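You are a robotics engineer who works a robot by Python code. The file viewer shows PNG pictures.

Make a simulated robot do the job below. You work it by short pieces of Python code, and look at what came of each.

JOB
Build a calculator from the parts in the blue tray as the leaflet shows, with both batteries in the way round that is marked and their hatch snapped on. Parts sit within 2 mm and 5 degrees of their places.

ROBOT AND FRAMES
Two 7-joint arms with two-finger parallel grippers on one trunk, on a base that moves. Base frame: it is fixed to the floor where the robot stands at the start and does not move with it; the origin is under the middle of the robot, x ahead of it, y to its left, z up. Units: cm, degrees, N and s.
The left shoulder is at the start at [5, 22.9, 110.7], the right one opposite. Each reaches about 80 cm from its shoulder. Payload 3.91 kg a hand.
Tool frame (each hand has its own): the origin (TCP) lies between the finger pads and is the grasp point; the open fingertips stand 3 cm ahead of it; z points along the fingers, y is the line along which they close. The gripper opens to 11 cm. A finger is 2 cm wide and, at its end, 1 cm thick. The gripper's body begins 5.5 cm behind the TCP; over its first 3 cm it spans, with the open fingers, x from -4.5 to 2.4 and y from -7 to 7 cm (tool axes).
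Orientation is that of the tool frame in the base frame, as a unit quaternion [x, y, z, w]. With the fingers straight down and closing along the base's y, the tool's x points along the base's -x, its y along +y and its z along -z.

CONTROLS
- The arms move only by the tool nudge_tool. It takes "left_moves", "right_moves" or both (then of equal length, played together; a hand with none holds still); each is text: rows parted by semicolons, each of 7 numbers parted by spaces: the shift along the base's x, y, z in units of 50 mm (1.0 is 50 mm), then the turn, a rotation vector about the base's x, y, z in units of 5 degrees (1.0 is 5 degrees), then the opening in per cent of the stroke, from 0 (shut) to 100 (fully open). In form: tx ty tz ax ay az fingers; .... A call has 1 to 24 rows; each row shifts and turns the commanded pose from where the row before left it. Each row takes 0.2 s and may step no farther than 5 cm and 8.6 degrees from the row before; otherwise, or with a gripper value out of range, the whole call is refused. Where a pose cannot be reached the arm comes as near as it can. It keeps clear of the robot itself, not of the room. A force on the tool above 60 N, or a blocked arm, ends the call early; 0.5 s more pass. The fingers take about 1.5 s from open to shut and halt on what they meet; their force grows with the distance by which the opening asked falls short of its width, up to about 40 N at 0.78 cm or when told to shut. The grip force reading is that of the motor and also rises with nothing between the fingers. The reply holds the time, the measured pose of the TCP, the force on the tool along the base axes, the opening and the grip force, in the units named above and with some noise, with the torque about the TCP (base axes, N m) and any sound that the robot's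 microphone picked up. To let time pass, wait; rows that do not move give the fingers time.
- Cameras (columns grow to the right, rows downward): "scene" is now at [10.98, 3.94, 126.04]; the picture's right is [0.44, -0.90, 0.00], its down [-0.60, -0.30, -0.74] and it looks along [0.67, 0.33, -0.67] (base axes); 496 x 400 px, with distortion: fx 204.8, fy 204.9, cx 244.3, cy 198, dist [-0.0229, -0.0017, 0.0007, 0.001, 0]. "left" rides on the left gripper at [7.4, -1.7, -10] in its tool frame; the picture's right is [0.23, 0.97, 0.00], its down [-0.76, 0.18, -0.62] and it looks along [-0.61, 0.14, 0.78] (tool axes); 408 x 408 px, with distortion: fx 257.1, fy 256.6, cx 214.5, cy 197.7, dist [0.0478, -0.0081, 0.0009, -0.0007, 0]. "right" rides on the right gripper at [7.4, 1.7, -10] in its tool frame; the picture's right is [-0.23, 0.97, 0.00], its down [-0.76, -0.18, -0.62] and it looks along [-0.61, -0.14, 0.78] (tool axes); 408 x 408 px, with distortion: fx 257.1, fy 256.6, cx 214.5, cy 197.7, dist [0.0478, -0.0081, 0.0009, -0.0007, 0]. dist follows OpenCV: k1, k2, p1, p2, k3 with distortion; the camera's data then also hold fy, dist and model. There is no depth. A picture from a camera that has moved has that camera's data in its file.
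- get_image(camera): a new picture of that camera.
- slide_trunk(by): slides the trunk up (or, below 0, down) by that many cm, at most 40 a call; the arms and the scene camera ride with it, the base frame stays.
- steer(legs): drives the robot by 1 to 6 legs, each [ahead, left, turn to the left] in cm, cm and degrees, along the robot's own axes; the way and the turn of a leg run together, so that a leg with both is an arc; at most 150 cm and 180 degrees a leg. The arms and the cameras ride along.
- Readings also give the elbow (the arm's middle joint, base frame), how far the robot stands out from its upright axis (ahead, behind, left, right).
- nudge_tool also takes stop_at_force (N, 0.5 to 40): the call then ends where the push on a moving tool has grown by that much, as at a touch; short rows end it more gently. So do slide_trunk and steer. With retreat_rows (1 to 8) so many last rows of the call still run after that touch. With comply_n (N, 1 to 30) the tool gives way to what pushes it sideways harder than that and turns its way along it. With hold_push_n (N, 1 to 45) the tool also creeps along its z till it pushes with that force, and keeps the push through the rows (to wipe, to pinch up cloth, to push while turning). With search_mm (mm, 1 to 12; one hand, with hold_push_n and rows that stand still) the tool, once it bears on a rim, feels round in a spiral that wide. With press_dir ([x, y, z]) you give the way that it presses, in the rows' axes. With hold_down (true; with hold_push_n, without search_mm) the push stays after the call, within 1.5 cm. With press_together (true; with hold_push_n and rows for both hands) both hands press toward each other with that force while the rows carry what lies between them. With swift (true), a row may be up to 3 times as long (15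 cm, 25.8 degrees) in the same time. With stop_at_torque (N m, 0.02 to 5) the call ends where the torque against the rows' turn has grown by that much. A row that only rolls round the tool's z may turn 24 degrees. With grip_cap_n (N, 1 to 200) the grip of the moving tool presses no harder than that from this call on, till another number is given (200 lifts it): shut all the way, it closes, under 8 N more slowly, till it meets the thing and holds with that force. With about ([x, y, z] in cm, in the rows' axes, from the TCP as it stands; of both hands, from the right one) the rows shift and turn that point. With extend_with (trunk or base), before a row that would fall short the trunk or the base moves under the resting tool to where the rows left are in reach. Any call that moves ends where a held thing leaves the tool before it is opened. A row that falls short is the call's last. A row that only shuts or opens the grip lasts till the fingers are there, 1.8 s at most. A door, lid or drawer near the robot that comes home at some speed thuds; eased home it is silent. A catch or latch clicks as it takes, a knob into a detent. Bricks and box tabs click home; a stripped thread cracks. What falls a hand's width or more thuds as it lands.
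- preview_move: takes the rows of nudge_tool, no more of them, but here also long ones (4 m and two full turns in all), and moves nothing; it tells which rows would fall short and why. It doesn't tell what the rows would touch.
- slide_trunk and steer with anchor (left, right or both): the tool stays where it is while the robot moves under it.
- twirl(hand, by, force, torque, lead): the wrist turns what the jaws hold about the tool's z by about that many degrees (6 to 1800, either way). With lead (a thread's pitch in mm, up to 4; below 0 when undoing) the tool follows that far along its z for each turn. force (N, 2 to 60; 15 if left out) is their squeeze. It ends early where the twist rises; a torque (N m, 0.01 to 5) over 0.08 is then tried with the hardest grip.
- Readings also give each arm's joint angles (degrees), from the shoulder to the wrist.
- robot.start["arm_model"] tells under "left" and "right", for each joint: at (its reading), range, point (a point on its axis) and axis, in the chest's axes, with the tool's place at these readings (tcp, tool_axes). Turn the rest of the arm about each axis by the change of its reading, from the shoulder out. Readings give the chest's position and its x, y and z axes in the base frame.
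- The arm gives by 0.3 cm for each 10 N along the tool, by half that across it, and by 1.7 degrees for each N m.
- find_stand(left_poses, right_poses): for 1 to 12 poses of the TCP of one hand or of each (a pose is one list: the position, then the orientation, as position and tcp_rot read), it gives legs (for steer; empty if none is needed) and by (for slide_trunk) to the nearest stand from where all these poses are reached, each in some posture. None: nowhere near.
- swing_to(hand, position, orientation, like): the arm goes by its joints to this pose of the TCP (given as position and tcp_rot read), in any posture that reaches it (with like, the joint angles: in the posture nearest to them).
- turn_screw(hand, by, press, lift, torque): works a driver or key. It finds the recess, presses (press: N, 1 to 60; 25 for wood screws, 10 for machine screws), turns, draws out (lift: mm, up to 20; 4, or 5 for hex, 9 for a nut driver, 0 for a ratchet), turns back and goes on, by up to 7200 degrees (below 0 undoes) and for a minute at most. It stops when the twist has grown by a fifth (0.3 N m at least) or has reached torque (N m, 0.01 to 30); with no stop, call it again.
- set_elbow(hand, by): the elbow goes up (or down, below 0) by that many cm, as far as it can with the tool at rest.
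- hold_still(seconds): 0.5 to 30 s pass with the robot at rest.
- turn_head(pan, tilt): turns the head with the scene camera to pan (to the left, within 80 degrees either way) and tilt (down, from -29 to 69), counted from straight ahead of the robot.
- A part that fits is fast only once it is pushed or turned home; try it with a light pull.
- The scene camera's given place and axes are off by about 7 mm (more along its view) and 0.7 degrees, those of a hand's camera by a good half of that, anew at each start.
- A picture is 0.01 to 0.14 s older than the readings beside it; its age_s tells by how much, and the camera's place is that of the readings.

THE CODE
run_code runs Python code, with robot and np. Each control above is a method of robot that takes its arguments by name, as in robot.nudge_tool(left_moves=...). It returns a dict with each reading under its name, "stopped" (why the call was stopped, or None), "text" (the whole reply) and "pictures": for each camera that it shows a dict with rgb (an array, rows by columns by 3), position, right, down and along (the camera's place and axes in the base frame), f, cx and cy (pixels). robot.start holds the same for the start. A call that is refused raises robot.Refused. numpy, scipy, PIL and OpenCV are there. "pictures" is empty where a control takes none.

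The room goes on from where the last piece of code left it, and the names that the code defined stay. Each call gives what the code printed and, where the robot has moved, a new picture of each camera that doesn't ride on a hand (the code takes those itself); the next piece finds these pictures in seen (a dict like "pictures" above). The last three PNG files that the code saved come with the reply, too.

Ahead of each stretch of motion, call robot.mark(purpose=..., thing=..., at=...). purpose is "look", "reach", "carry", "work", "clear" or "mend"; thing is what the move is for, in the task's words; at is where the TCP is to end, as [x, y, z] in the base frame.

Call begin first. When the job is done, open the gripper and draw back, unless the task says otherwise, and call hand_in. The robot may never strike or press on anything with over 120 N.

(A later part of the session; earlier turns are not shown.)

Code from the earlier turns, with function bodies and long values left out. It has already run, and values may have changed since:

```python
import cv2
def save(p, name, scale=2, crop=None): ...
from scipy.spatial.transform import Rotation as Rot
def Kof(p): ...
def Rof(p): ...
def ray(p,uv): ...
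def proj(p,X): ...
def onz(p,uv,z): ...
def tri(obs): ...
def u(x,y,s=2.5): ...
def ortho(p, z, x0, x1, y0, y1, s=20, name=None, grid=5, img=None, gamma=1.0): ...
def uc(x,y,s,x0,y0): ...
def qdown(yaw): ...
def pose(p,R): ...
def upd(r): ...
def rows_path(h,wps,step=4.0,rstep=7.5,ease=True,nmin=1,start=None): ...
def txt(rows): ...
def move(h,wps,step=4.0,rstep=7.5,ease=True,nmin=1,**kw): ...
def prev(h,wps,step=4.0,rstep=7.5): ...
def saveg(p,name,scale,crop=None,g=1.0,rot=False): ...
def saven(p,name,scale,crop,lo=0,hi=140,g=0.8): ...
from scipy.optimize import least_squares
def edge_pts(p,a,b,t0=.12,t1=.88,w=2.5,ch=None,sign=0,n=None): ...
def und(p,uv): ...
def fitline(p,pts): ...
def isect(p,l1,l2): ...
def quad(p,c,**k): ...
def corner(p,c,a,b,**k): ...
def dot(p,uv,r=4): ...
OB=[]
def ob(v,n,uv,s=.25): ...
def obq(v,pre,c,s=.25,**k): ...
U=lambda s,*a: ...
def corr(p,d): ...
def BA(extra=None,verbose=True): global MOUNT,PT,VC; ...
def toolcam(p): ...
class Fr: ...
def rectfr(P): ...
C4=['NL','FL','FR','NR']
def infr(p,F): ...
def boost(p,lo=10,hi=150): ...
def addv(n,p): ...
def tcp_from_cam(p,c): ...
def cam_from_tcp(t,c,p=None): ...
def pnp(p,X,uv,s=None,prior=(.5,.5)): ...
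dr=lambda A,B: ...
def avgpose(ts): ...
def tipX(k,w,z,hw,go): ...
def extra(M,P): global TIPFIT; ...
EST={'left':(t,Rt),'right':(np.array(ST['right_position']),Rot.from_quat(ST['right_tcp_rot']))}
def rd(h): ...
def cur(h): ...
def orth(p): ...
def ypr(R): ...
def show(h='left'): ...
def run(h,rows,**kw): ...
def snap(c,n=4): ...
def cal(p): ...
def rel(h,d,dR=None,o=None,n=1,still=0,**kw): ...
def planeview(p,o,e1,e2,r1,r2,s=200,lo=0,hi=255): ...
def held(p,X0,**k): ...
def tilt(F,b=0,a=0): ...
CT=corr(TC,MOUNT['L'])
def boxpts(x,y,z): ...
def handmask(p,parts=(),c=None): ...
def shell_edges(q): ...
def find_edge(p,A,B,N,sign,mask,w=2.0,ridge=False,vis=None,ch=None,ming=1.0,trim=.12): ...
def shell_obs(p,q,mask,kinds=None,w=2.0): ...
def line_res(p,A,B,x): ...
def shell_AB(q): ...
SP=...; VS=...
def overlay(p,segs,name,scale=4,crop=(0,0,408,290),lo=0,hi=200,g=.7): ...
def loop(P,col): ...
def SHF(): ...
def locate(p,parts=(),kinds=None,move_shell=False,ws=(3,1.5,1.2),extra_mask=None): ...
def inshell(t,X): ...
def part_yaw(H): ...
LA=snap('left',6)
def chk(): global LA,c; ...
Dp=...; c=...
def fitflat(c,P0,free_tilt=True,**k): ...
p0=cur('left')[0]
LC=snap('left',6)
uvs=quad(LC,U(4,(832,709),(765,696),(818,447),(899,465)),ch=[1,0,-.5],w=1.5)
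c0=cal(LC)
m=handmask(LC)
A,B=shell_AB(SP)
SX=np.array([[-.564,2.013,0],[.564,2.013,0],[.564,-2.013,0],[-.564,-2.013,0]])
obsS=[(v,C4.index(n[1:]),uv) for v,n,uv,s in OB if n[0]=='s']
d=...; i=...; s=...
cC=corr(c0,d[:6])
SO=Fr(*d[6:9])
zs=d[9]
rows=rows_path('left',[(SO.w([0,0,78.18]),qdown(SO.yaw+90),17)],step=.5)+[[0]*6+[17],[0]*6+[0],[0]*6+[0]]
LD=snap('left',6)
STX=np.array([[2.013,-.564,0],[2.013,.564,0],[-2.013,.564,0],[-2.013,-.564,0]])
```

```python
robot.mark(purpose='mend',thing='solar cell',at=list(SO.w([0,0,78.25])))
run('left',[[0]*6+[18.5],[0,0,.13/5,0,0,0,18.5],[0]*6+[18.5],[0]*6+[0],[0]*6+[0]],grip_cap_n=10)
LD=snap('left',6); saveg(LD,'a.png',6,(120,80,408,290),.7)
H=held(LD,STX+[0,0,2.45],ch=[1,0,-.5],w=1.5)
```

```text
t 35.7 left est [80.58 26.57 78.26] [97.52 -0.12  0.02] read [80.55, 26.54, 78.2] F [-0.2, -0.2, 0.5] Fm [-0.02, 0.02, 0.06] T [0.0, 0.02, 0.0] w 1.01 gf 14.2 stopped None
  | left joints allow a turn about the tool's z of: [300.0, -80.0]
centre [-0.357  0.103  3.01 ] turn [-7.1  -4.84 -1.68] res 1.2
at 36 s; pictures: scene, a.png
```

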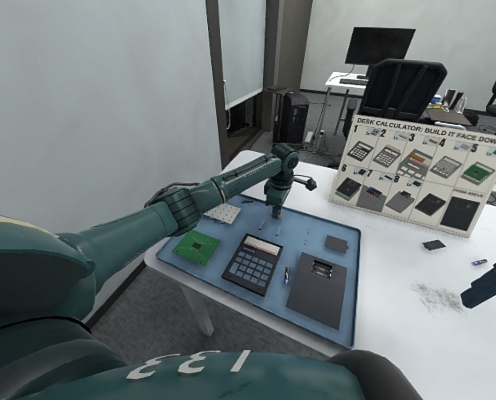

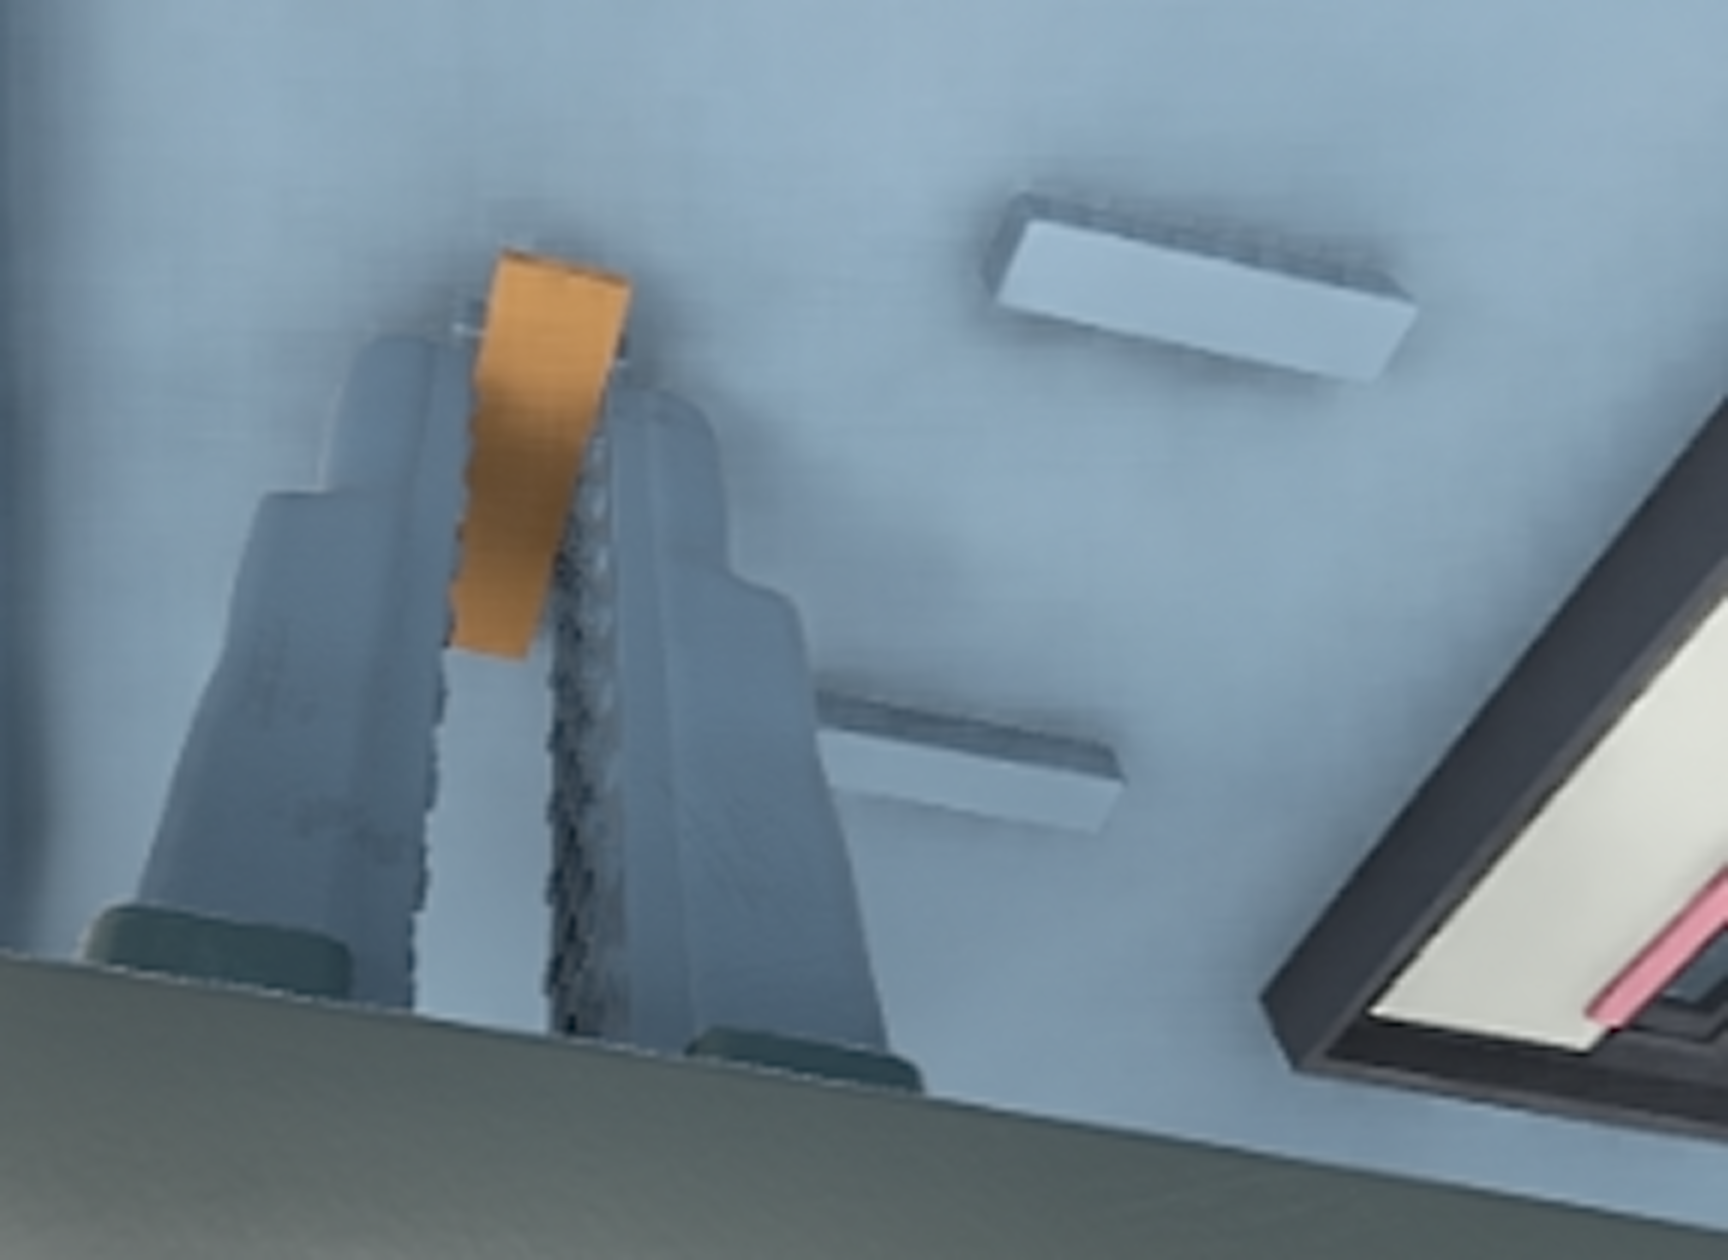

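```python
def held2(p,X0,spans,ch,prior=(.3,.3,.3,.5,.5,1),w=2,cam=None):
    c=dict(CT if cam is None else cam); c['rgb']=p['rgb']; X0=np.array(X0,float); m=X0.mean(0); d=np.zeros(6)
    f=lambda d:Rot.from_rotvec(np.radians(d[3:])).apply(X0-m)+m+d[:3]
    for it in range(2):
        X=f(d); I=[];J=[];xs=[]
        for i,j,t0,t1 in spans:
            a,b=X[i]+t0*(X[j]-X[i]),X[i]+t1*(X[j]-X[i])
            pts=edge_pts(c,proj(c,a),proj(c,b),0,1,w if it==0 else 1.5,ch)
            if len(pts)==0: continue
            I+=[i]*len(pts);J+=[j]*len(pts); xs.append(und(c,pts))
        xs=np.concatenate(xs)
        s=least_squares(lambda d:np.r_[line_res(c,f(d)[I],f(d)[J],xs)/.5,d/prior],d,loss='soft_l1'); d=s.x
    print('centre',np.round(f(d).mean(0),3),'turn',np.round(d[3:],2),'res',np.round(s.fun[:-6].std()*.5,2)); return f(d)
spS=[(0,1,.15,.85),(1,2,.05,.95),(2,3,.1,.55),(3,0,.85,.97)]
H=held2(LD,STX+[0,0,2.46],spS,[1,0,-.5],prior=(.3,.3,.05,.5,.5,1))
RA=np.array([onz(cC,x,75.44) for x in quad(LC,U(4,(1147,428),(1390,486),(1358,539),(1125,483)),w=1.5)])
cD=pnp(cal(LD),RA,quad(LD,proj(cal(LD),RA),w=2),prior=(.1,.05)); tD=tcp_from_cam(cD,CT); print(tD[0],tD[1].inv().apply(SO.w([0,0,zs])-tD[0]))
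EST['left']=tD
F=SHF(); Rp=tilt(F,-8)*qdown(F.yaw+90+.2); hb=H.mean(0)+[0,0,.3]
tg=F.w([SP['sa']-.015,SP['sb'],0])-Rp.apply(hb); tg[2]=75.66-Rp.apply([0,0,2.66])[2]
robot.mark(purpose='carry',thing='solar cell',at=list(tg))
p0=cur('left')[0]
move('left',[(p0+[0,0,1.5],None,None),(p0+[-2,0,2.8],None,None),(tg+[1.5,0,2.6],Rp,None),(tg+[0,0,1.2],None,None)],step=2.2)
LE=snap('left',6); H=held2(LE,H,spS,[1,0,-.5],prior=(.3,.3,.05,.5,.5,1))
def worldmask(p,polys):
    c=cal(p); m=np.zeros((408,408),np.uint8)
    for B in polys:
        B=np.concatenate([np.linspace(B[i-1],B[i],30) for i in range(len(B))]); uv=proj(c,B); uv=uv[uv[:,0]>-9000]
        if len(uv)>2: cv2.fillConvexPoly(m,cv2.convexHull(uv.astype(np.int32)),1)
    return cv2.dilate(m,np.ones((9,9),np.uint8))
def srect(a,b,ha,hb,z): return SHF().w([[a-ha,b+hb,z],[a+ha,b+hb,z],[a+ha,b-hb,z],[a-ha,b-hb,z]])
HP=[np.r_[H,H+[0,0,.3]]]
def chk(th=.3):
    global LA,c
    LA=snap('left',4); EST['left'],c=locate(LA,HP,kinds=KINDS,extra_mask=worldmask(LA,WM)); X=inshell(EST['left'],H+[0,0,th]); print(np.round(X.mean(0),3),ypr(EST['left'][1])); return X
KINDS=('key','out','in','bot','ridge2','sol'); WM=[srect(SP['wa'],0,1.45,5.05,75.65)]
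X=chk(); print(np.round(X,2))
overlay(c,loop(srect(SP['sa'],SP['sb'],.63,2.09,75.4),(255,255,0))+loop(EST['left'][0]+EST['left'][1].apply(H),(255,0,0)),'a.png',5,(60,10,408,280),hi=255)
```

```text
centre [-0.058 -0.01   2.44 ] turn [-0.02 -0.41  0.5 ] res 0.32
[80.60503606 26.55224301 78.23258215] [-0.04542257 -0.02102018  2.45155864]
t 38.2 left est [64.38 27.21 79.5 ] [97.73  0.05 -8.01] read [64.31, 27.28, 79.49] F [0.2, 0.5, -0.3] Fm None T [0.01, -0.02, 0.0] w 1.01 gf 14.5 stopped None
  | left joints allow a turn about the tool's z of: [330.0, -40.0]
centre [ 0.025 -0.018  2.372] turn [ 0.02 -0.96  0.05] res 0.23
locate n 68 rms 0.28 d [-0.008  0.013 -0.032] [ 0.09  0.12 -0.1 ]
[ 2.89   2.763 76.825] [97.63 -0.06 -7.9 ]
[[ 3.44  0.75 76.85]
 [ 2.32  0.76 76.7 ]
 [ 2.34  4.78 76.8 ]
 [ 3.46  4.77 76.95]]
at 38 s; pictures: scene, a.png
```

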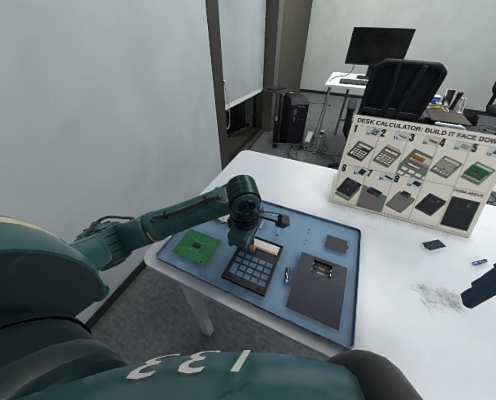

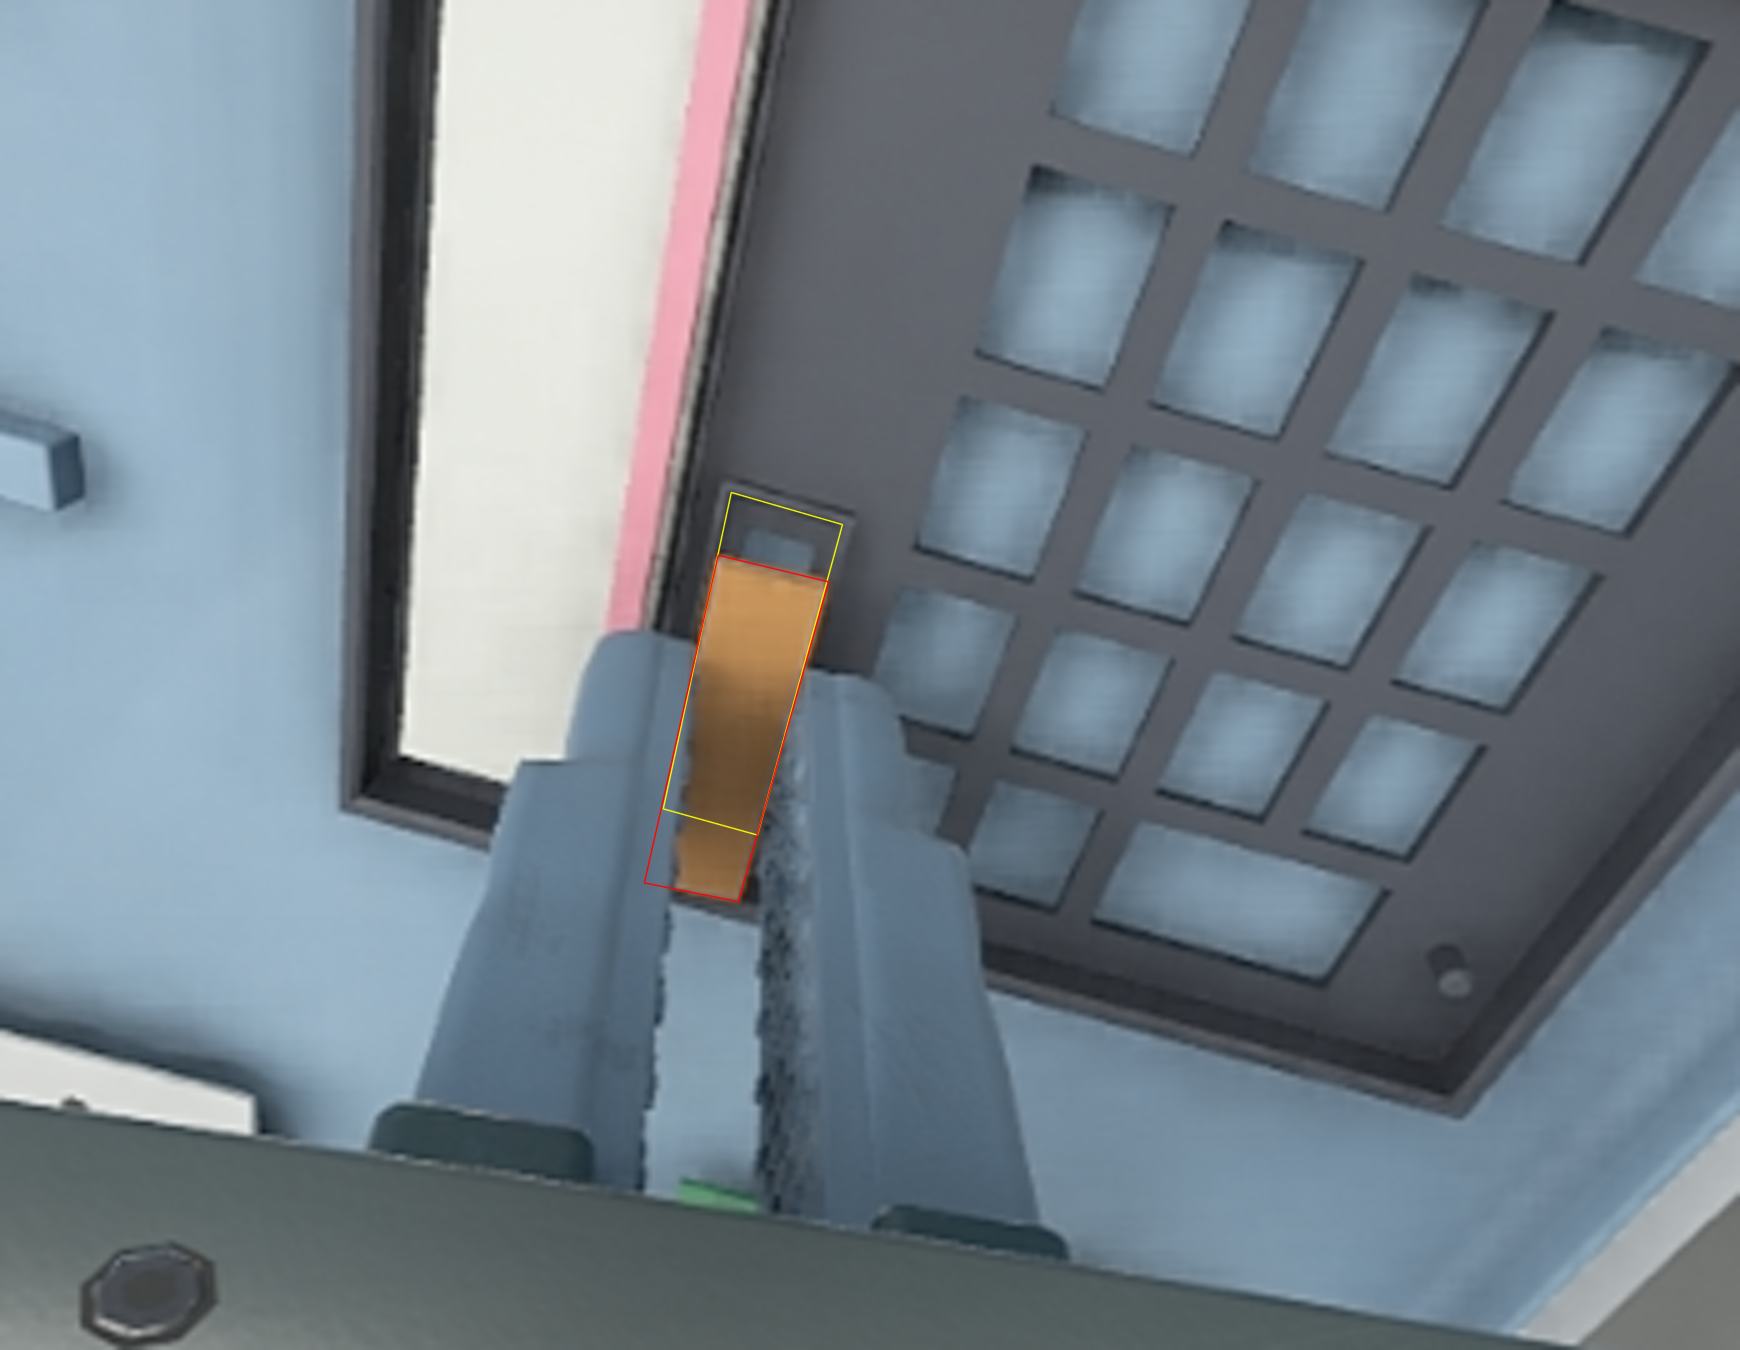

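```python
H=Rot.from_euler('z',.45,degrees=True).apply(STX)+[-.05,-.012,2.445]; HP=[np.r_[H,H+[0,0,.3]]]
Rp=tilt(F,-8)*qdown(F.yaw+90+.45); hb=H.mean(0)+[0,0,.3]
tg=F.w([SP['sa']-.005,SP['sb'],0])-Rp.apply(hb); tg[2]=75.68-Rp.apply([0,0,2.66])[2]
rows=rows_path('left',[(tg,Rp,None)],step=.35)+[[0]*7]*2
run('left',rows,stop_at_force=3)
X=chk(); print(np.round(X,3)); e=X.mean(0)[:2]-[SP['sa'],SP['sb']]; print(e)
if abs(e).max()<.045:
    rel('left',[0,0,0],o=15)
    LF=snap('left',6); EST['left'],c=locate(LF,HP,kinds=KINDS,extra_mask=worldmask(LF,WM))
overlay(c,loop(srect(SP['sa'],SP['sb'],.564,2.013,75.54),(255,255,0)),'a.png',8,(120,60,330,230),hi=255)
```

```text
t 39.9 left est [64.44 27.2  78.34] [98.12  0.04 -8.  ] read [64.48, 27.28, 78.35] F [-0.1, 0.1, -0.8] Fm [0.17, -0.04, -0.06] T [0.0, -0.02, 0.01] w 1.01 gf 13.8 stopped None
  | left joints allow a turn about the tool's z of: [340.0, -50.0]
locate n 69 rms 0.3 d [ 0.036 -0.012  0.034] [ 0.08  0.16 -0.  ]
[ 2.986  2.794 75.658] [98.11 -0.06 -7.84]
[[ 3.546  0.781 75.73 ]
 [ 2.428  0.781 75.576]
 [ 2.427  4.807 75.585]
 [ 3.544  4.807 75.739]]
[ 0.05994076 -0.01653918]
at 40 s; pictures: scene, a.png
```

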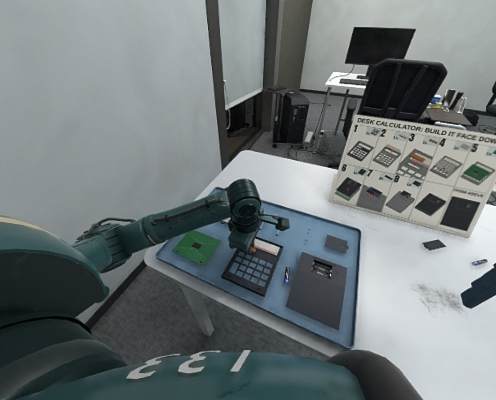

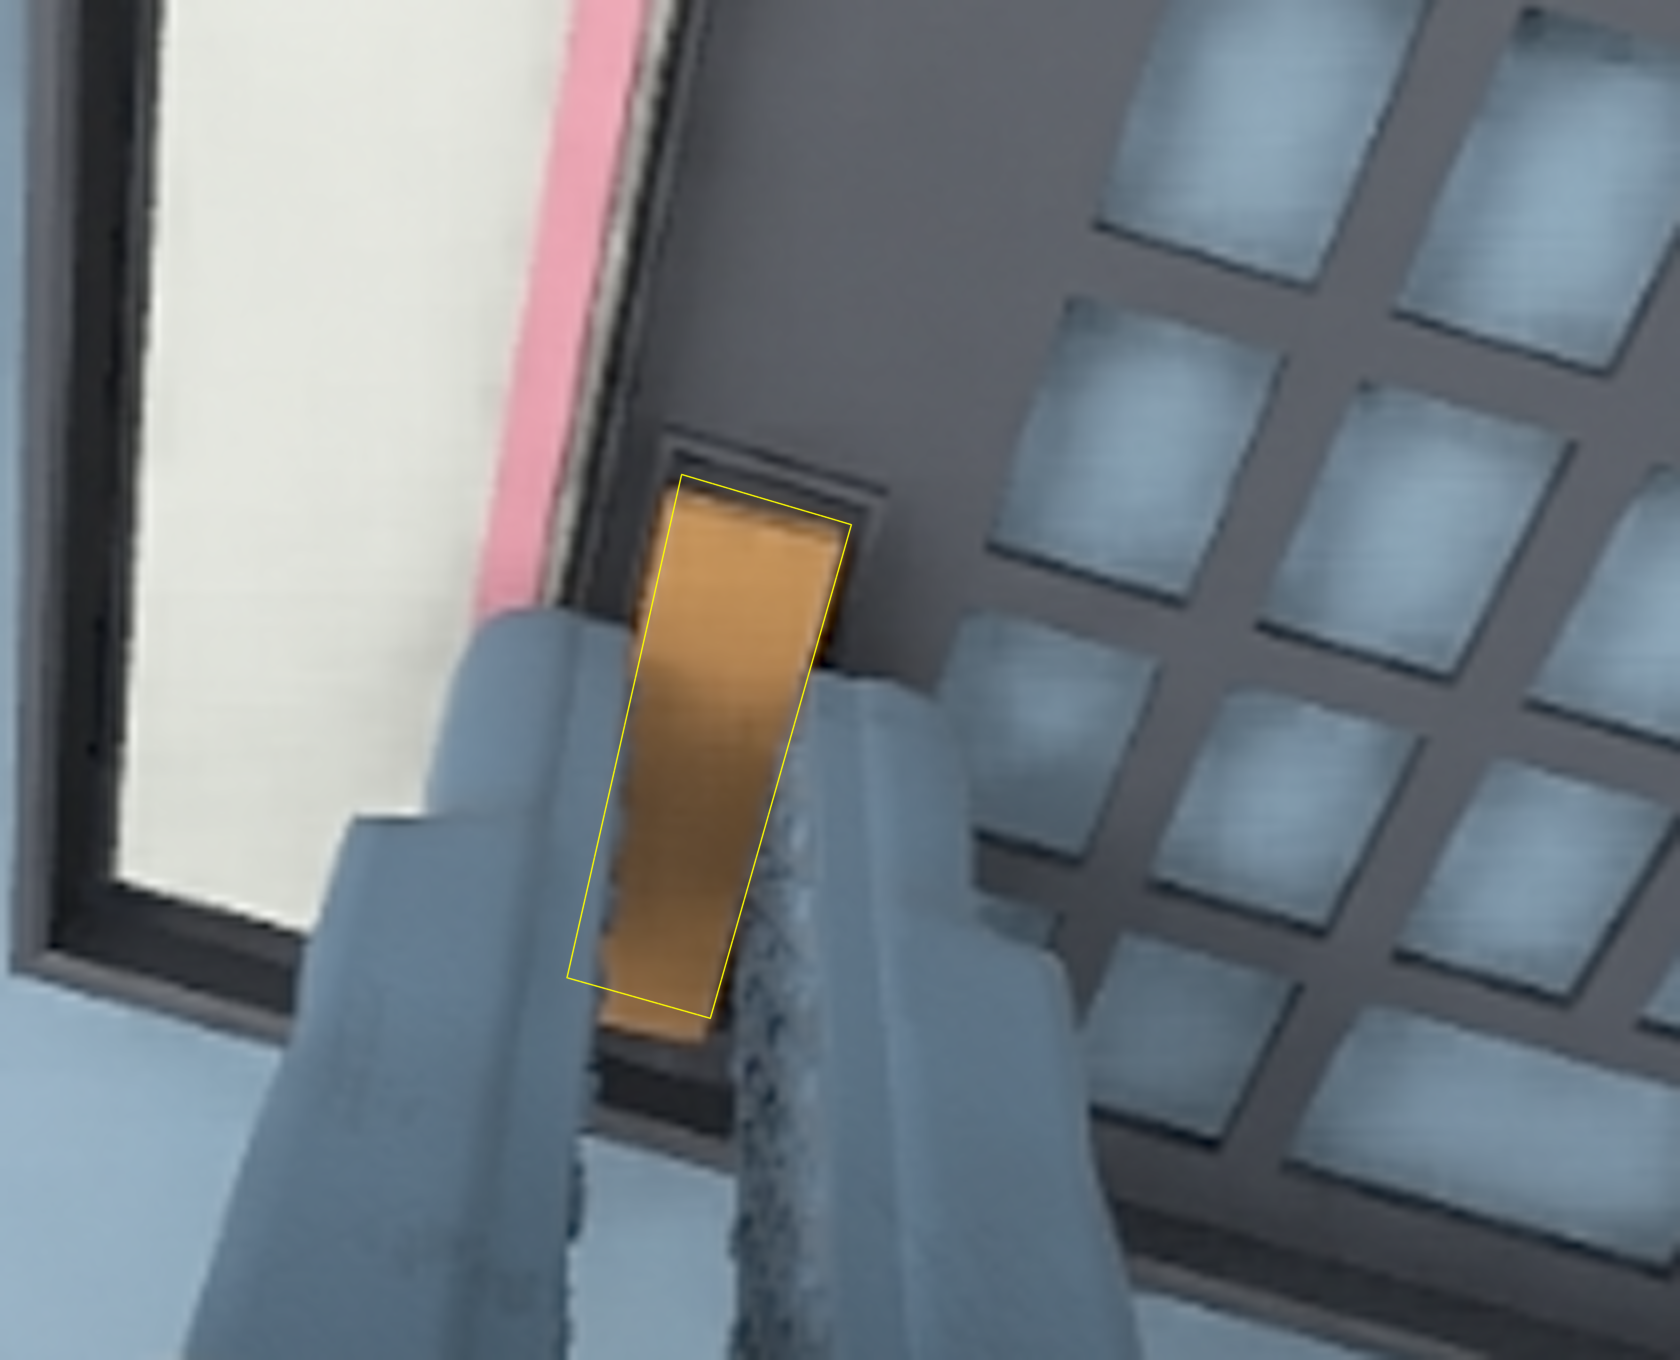

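```python
rel('left',SHF().R.apply([-.045,.01,-.04]),still=2)
X=chk(); e=X.mean(0)[:2]-[SP['sa']+.02,SP['sb']]; print(e)
if abs(e).max()<.055:
    rel('left',[0,0,0],o=15)
    LF=snap('left',6); EST['left'],c=locate(LF,HP,kinds=KINDS,extra_mask=worldmask(LF,WM))
overlay(c,loop(srect(SP['sa'],SP['sb'],.564,2.013,75.54),(255,255,0)),'a.png',8,(120,60,330,230),hi=255)
```

```text
t 40.6 left est [64.45 27.2  78.35] [98.13 -0.03 -7.9 ] read [64.48, 27.28, 78.34] F [-0.1, -0.1, -0.2] Fm [-0.28, -0.7, 0.45] T [-0.03, 0.01, -0.02] w 1.01 gf 13.9 stopped None
  | left joints allow a turn about the tool's z of: [340.0, -50.0]
locate n 67 rms 0.21 d [ 0.015 -0.006  0.018] [ 0.07  0.11 -0.01]
[ 2.979  2.8   75.649] [98.12 -0.11 -7.8 ]
[ 0.0327502 -0.0106614]
t 41.2 left est [64.44 27.13 78.38] [98.13 -0.05 -7.86] read [64.48, 27.07, 78.37] F [-0.5, 0.0, -0.6] Fm [-0.14, -0.15, -0.19] T [0.02, 0.01, 0.01] w 1.61 gf 0.1 stopped None
  | left joints allow a turn about the tool's z of: [340.0, -50.0]
locate n 67 rms 0.21 d [-0.054  0.014 -0.009] [ 0.06  0.1  -0.01]
at 41 s; pictures: scene, a.png
```

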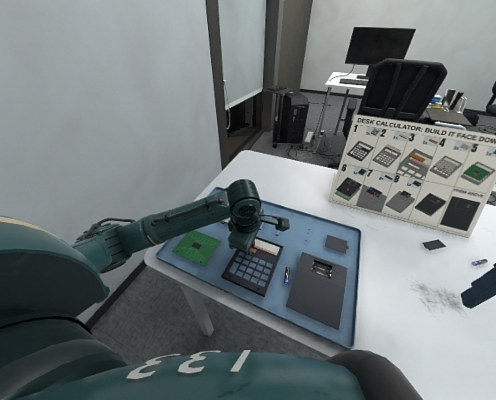

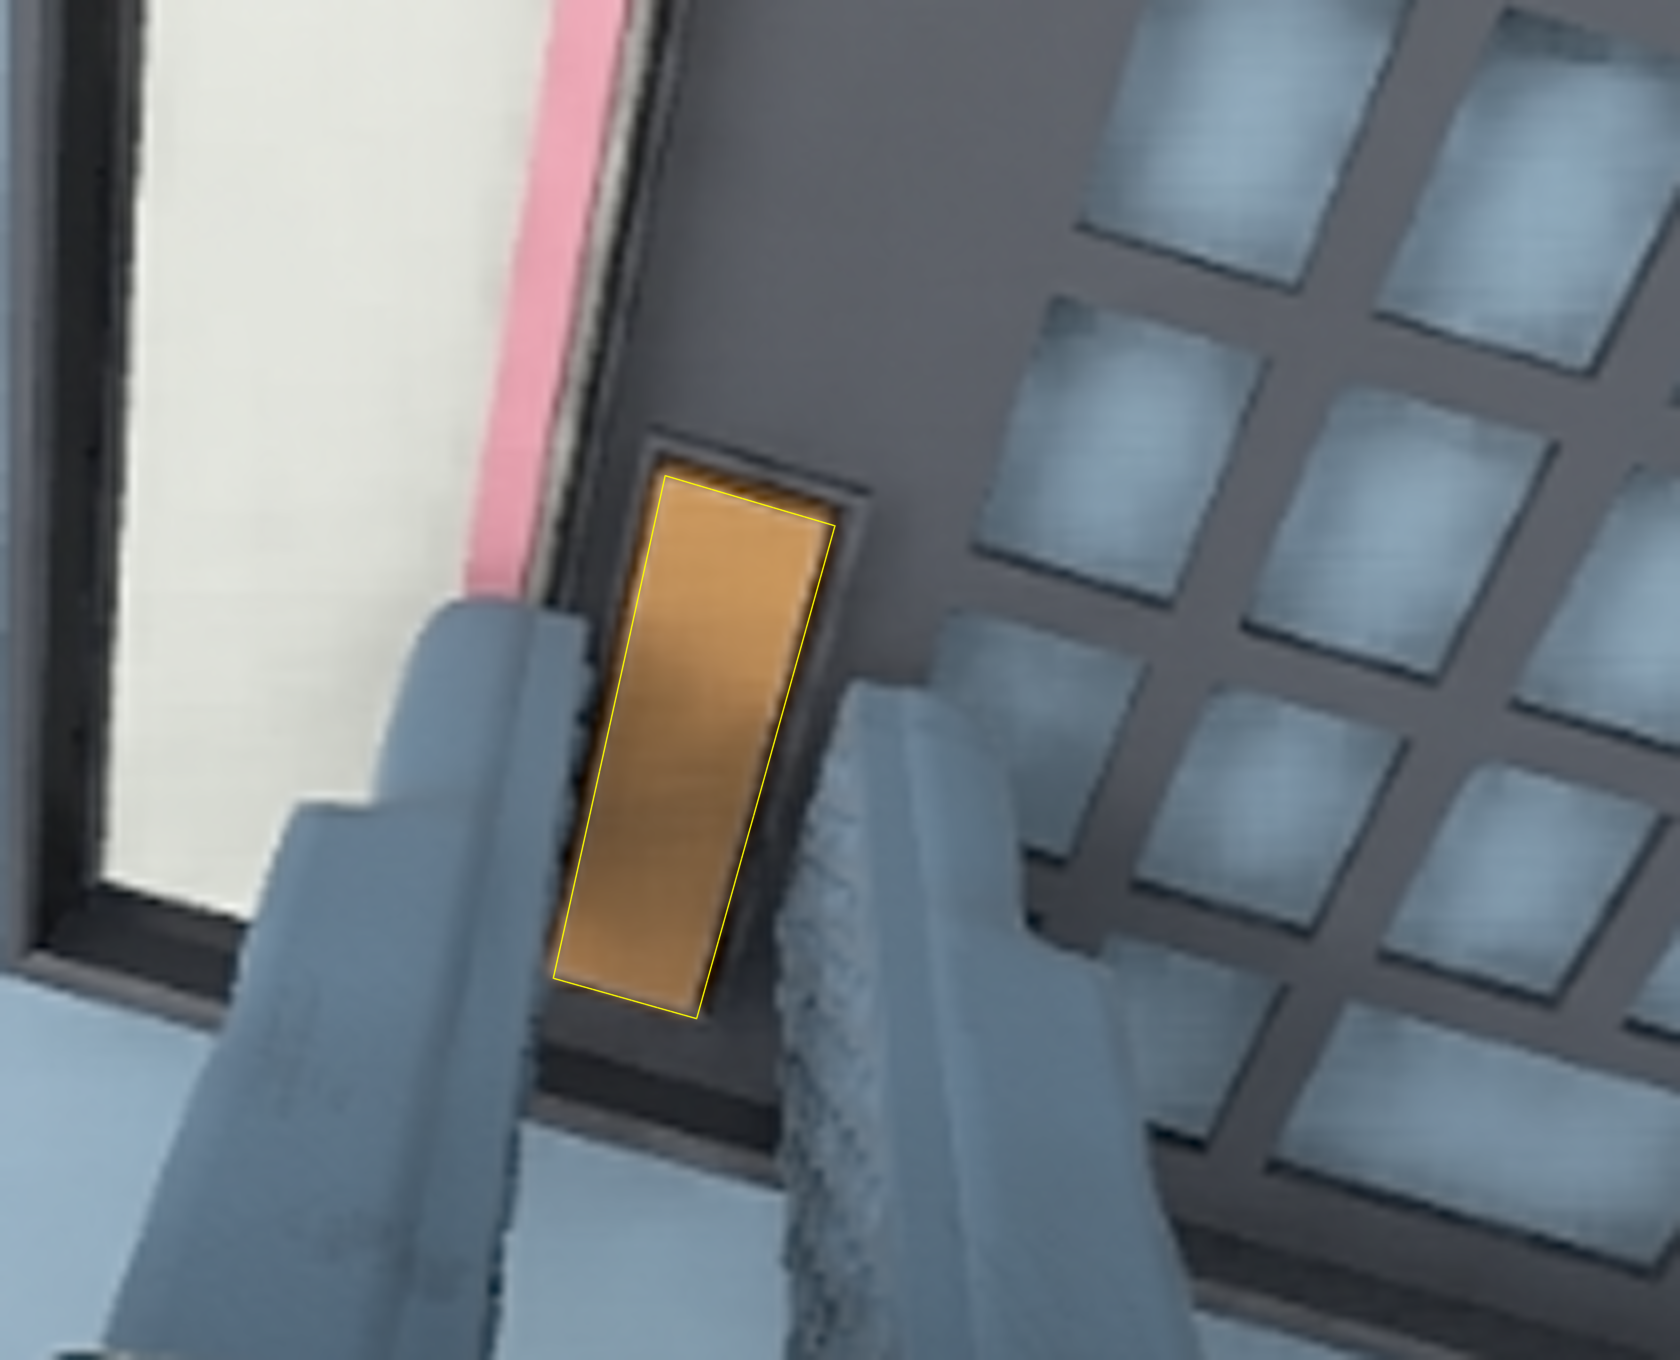

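```python
print(np.round(SHF().l(fitflat(c,srect(SP['sa'],SP['sb'],.564,2.013,75.54),ch=[1,0,0],w=1.5)),2))
MF=rectfr([PT['m'+n] for n in C4])[0]
KD={n:MF.l(PT[n]) for n in PT if n[0]=='k'}
print({n:np.round(v,2).tolist() for n,v in KD.items()})
p0=cur('left')[0]
robot.mark(purpose='reach',thing='key mat',at=list(MF.w([0,-.55,78.45])))
move('left',[(p0+[0,0,2.5],None,None),(MF.w([-1,-3,81.3]),qdown(MF.yaw+90),82),(MF.w([0,-.55,79.9]),None,82)],step=2.5)
LG=snap('left',6); saveg(LG,'a.png',4,(0,0,408,290),.8)
```

```text
shift [ 0.042  0.031 -0.089] turn [0.41 1.14 0.11] res 0.03
[[ 2.4   4.85 75.48]
 [ 3.53  4.86 75.46]
 [ 3.54  0.83 75.42]
 [ 2.41  0.83 75.44]]
{'k00': [-2.79, -4.14, 76.1], 'k01': [-2.79, -2.08, 76.1], 'k02': [-2.78, -0.01, 76.09], 'k03': [-2.8, 2.07, 76.07], 'k04': [-2.76, 4.14, 76.09], 'k10': [-0.95, -4.14, 76.09], 'k11': [-0.94, -2.07, 76.08], 'k12': [-0.94, -0.0, 76.1], 'k13': [-0.93, 2.06, 76.09], 'k20': [0.91, -4.14, 76.09], 'k21': [0.91, -2.08, 76.09], 'k22': [0.91, -0.01, 76.09], 'k23': [0.91, 2.06, 76.09], 'k24': [0.92, 4.14, 76.09], 'k30': [2.76, -4.15, 76.08], 'k31': [2.76, -2.08, 76.09], 'k32': [2.76, -0.01, 76.09], 'k33': [2.76, 2.06, 76.09]}
t 43.4 left est [72.45 42.15 79.84] [97.85  0.11 -0.09] read [72.42, 42.1, 79.82] F [0.0, -0.7, 0.2] Fm None T [0.0, 0.01, 0.03] w 8.98 gf 0.1 stopped None
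  | left joints allow a turn about the tool's z of: [290.0, -80.0]
at 43 s; pictures: scene, a.png
```

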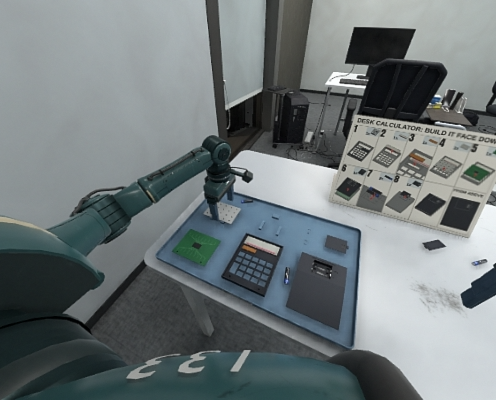

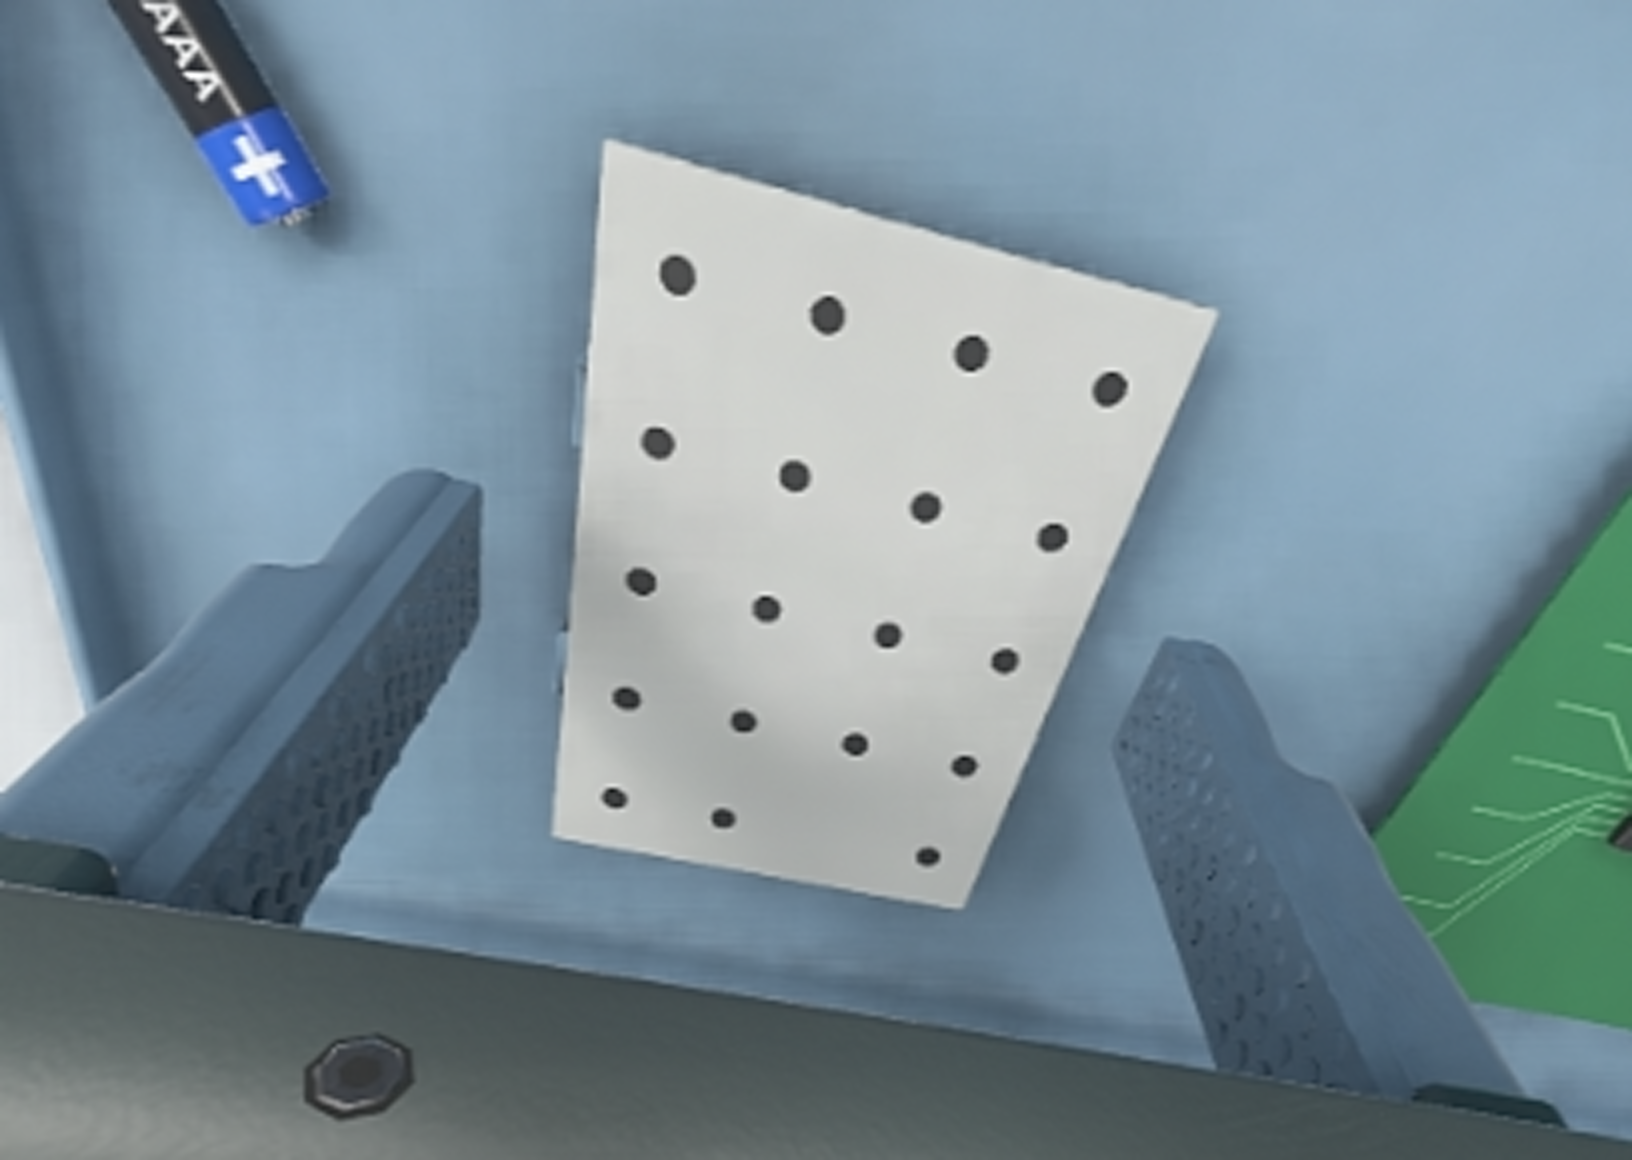

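```python
KX=np.array([[-(j-2)*2.07,-(i-1.5)*1.848,0] for i in range(4) for j in range(5) if (i,j)!=(1,4)])
MX=np.array([[5.3,-3.75,0],[5.3,3.75,0],[-5.3,3.75,0],[-5.3,-3.75,0]])
def matfit(p,d0):
    f=lambda d,X=KX:Rot.from_rotvec(np.radians(d[3:])).apply(X)+d[:3]
    d=np.array(d0,float)
    for it in range(2):
        uv=np.array([dot(p,x,7) for x in proj(CT,f(d))])
        s=least_squares(lambda d:(proj(CT,f(d))-uv).ravel()/.15,d,loss='soft_l1'); d=s.x
    print('mat',np.round(d,3),'res',np.round(s.fun.std()*.15,2)); return d,f(d,MX)
dm,Hm=matfit(LG,[-.55,0,3.75,0,0,0])
uvq=quad(LG,proj(CT,Hm),ch=[1,0,0]); 
for dz in(0,.05): print(np.round(onz(CT,uvq,dm[2]+dz)-dm[:3],3))
t,Rt=cur('left')
tg=t+Rt.apply([dm[0]+.55,dm[1],dm[2]-2.36])
rows=rows_path('left',[(tg,qdown(ypr(Rt)[0]-dm[5]),74)],step=.5)+[[0]*6+[74],[0]*6+[0],[0]*6+[0]]
run('left',rows,grip_cap_n=8)
LH=snap('left',6); dm,Hm=matfit(LH,[-.55,0,2.36,0,0,0]); saveg(LH,'a.png',4,(0,0,408,290),.8)
```

```text
mat [-0.51   0.129  3.727 -0.173 -0.048  0.353] res 0.07
[[ 5.332 -3.696 -0.   ]
 [ 5.285  3.752 -0.   ]
 [-5.316  3.706 -0.   ]
 [-5.237 -3.771 -0.   ]]
[[ 5.324 -3.704  0.05 ]
 [ 5.277  3.77   0.05 ]
 [-5.363  3.725  0.05 ]
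 [-5.284 -3.78   0.05 ]]
t 45.7 left est [72.32 42.08 78.46] [97.53  0.07 -0.1 ] read [72.37, 42.13, 78.53] F [0.3, 0.0, -0.4] Fm [-0.11, 0.01, 0.0] T [0.02, -0.02, -0.01] w 7.46 gf 9.0 stopped None
  | left joints allow a turn about the tool's z of: [290.0, -120.0]
mat [-0.587 -0.005  2.411 -0.276 -0.012  0.289] res 0.07
at 46 s; pictures: scene, a.png
```

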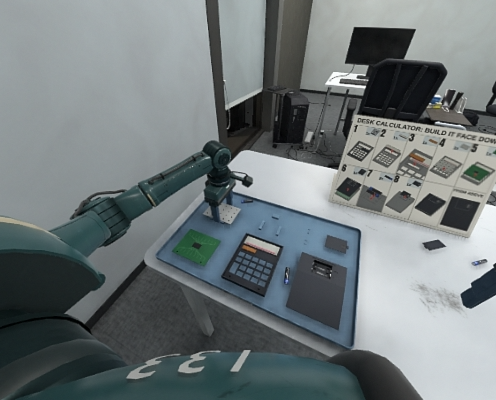

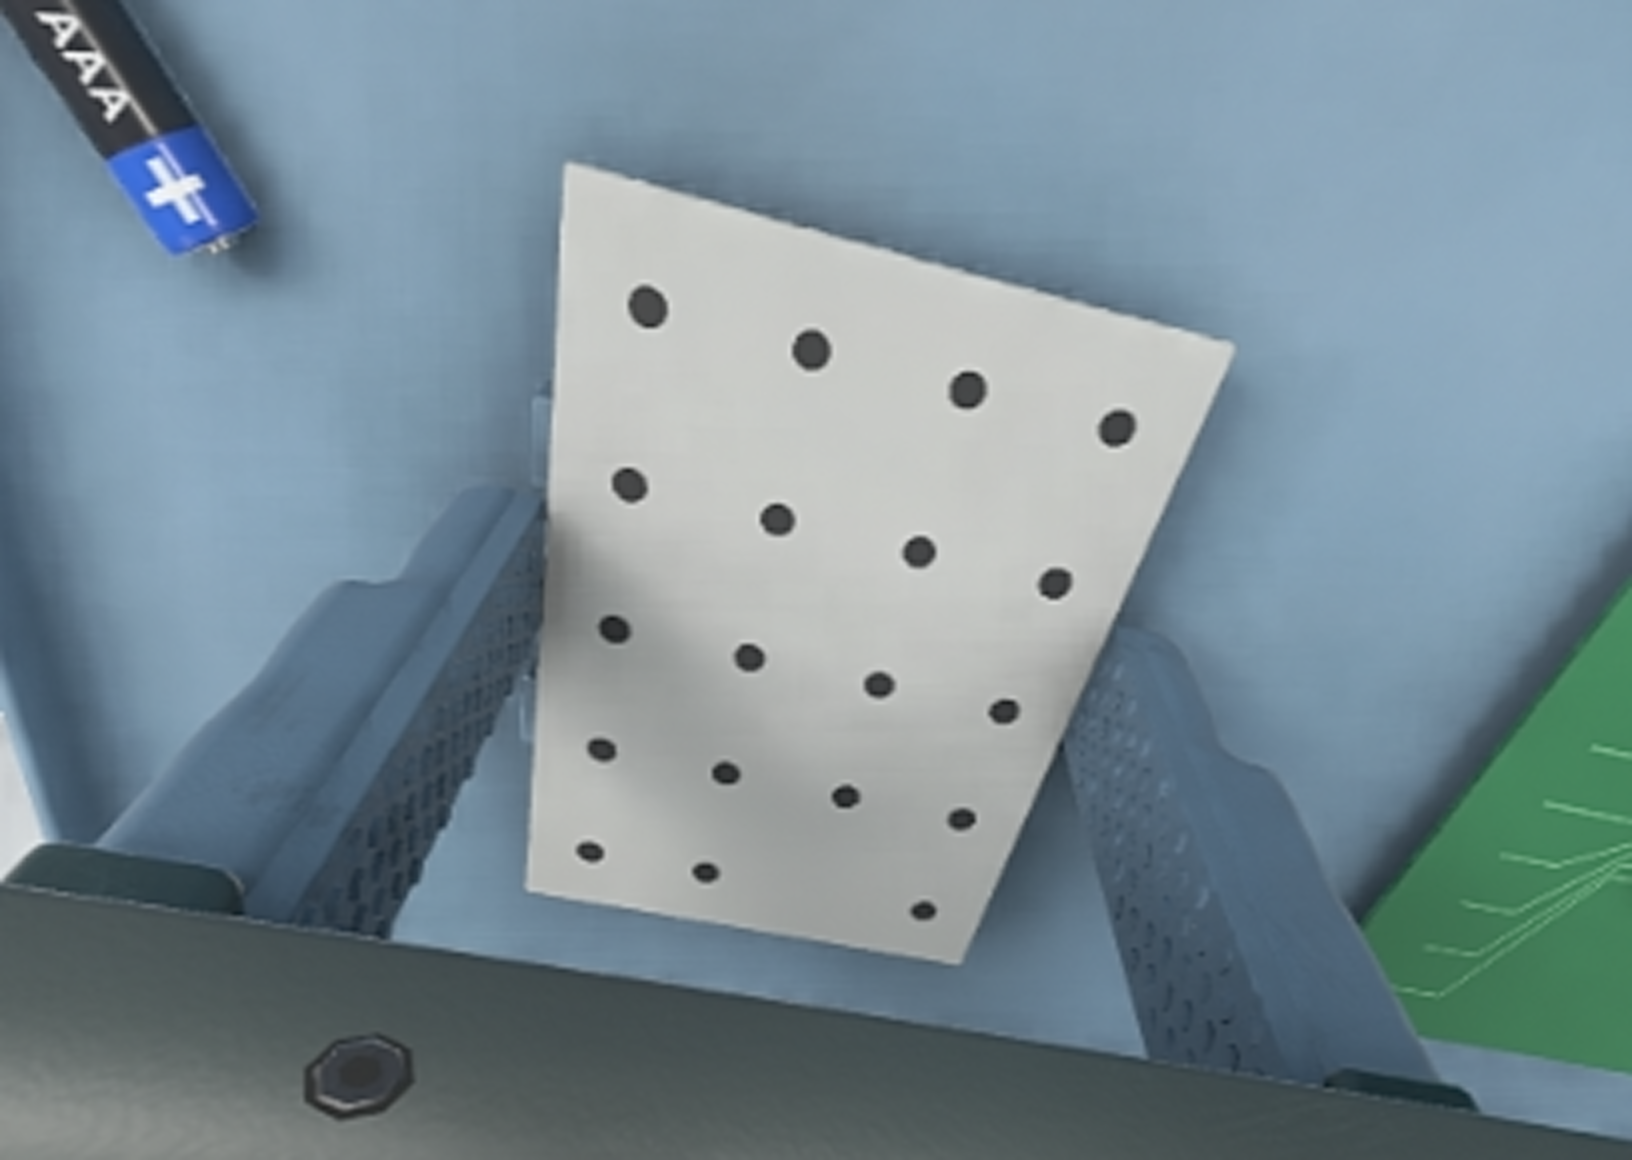

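```python
EXTRA_E=[]  # (A,B,N,sign,ch) in the shell frame
Dl=np.array([[4.12,5.0,75.655],[6.94,5.0,75.65],[6.92,-5.04,75.635],[4.10,-5.04,75.64]])
for i,N in enumerate([(0,1,0),(1,0,0),(0,-1,0)]): EXTRA_E.append((Dl[i],Dl[(i+1)%4],np.array(N,float),-1,None))
def locate(p,parts=(),kinds=None,ws=(3,1.5,1.2),extra_mask=None,prior=(.2,.15),use_extra=True):
    c0=cal(p); m0=handmask(p,parts); A,B=shell_AB(SP); d=np.zeros(6); F=SHF()
    m=m0 if extra_mask is None else m0|extra_mask
    for w in ws:
        cc=corr(c0,d); i,x=shell_obs(cc,SP,m,kinds,w); i=i.astype(int); AA=list(A[i]);BB=list(B[i]);x=list(x); cl=F.l(cc['position'])
        def vis(X):
            Xl=F.l(X); t=(SP['zr']-Xl[:,2])/(cl[2]-Xl[:,2]); Y=Xl+t[:,None]*(cl-Xl)
            return (Xl[:,2]>SP['zr'])|((abs(Y[:,0])<SP['A']-SP['tw']-.08)&(abs(Y[:,1])<SP['B']-SP['tw']-.08))
        for a,b,N,sg,ch in (EXTRA_E if use_extra else []):
            for uv in find_edge(cc,F.w(a),F.w(b),F.R.apply(N),sg,m0,w=w,ch=ch,vis=vis): AA.append(F.w(a));BB.append(F.w(b));x.append(und(p,uv)[0])
        AA,BB,x=map(np.array,(AA,BB,x))
        s=least_squares(lambda d:np.r_[line_res(corr(c0,d),AA,BB,x)/.3,d/np.r_[[prior[0]]*3,[prior[1]]*3]],d,loss='soft_l1'); d=s.x
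    c=corr(c0,d); t=tcp_from_cam(c,CT); print('locate n',len(x),'rms',np.round(s.fun[:-6].std()*.3,2),'d',np.round(t[0]-p['tcp'][0],3),dr(t[1],p['tcp'][1]))
    return t,c
F=SHF(); ma=SP['k0']-1.5*SP['pa']
Rp=qdown(F.yaw+90+dm[5]); tg=F.w([ma,0,0])-Rp.apply(dm[:3]); tg[2]=75.32+2.66
robot.mark(purpose='carry',thing='key mat',at=list(tg))
p0=cur('left')[0]
move('left',[(p0+[0,0,1.6],None,None),(p0+[-1.2,-2,2.6],None,None),(tg+[1,1.6,2.9],Rp,None),(tg+[0,0,2.0],None,None),(tg+[0,0,1.0],None,None)],step=2.2)
LI=snap('left',6); dm,Hm=matfit(LI,dm); H=Hm; HP=[np.r_[H,H+[0,0,.65]]]
KINDS=('out','in','bot'); X=chk(.4); print(np.round(X,2))
A,B=shell_AB(SP)
overlay(c,[(a,b,(255,255,0)) for a,b in zip(A,B)],'a.png',4,hi=255)
```

```text
t 48.9 left est [60.35 23.25 78.95] [98.01  0.05 -0.15] read [60.37, 23.23, 78.91] F [-0.4, -0.2, -0.3] Fm None T [-0.02, -0.01, 0.02] w 7.46 gf 9.7 stopped None
  | left joints allow a turn about the tool's z of: [340.0, -20.0]
mat [-0.587 -0.004  2.412 -0.298 -0.009  0.285] res 0.09
locate n 50 rms 0.41 d [-0.038  0.062  0.029] [-0.16 -0.08 -0.04]
[-2.028  0.027 76.162] [97.98  0.22 -0.2 ]
[[ 1.73 -5.27 76.18]
 [-5.77 -5.28 76.19]
 [-5.78  5.32 76.15]
 [ 1.72  5.33 76.14]]
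at 49 s; pictures: scene, a.png
```

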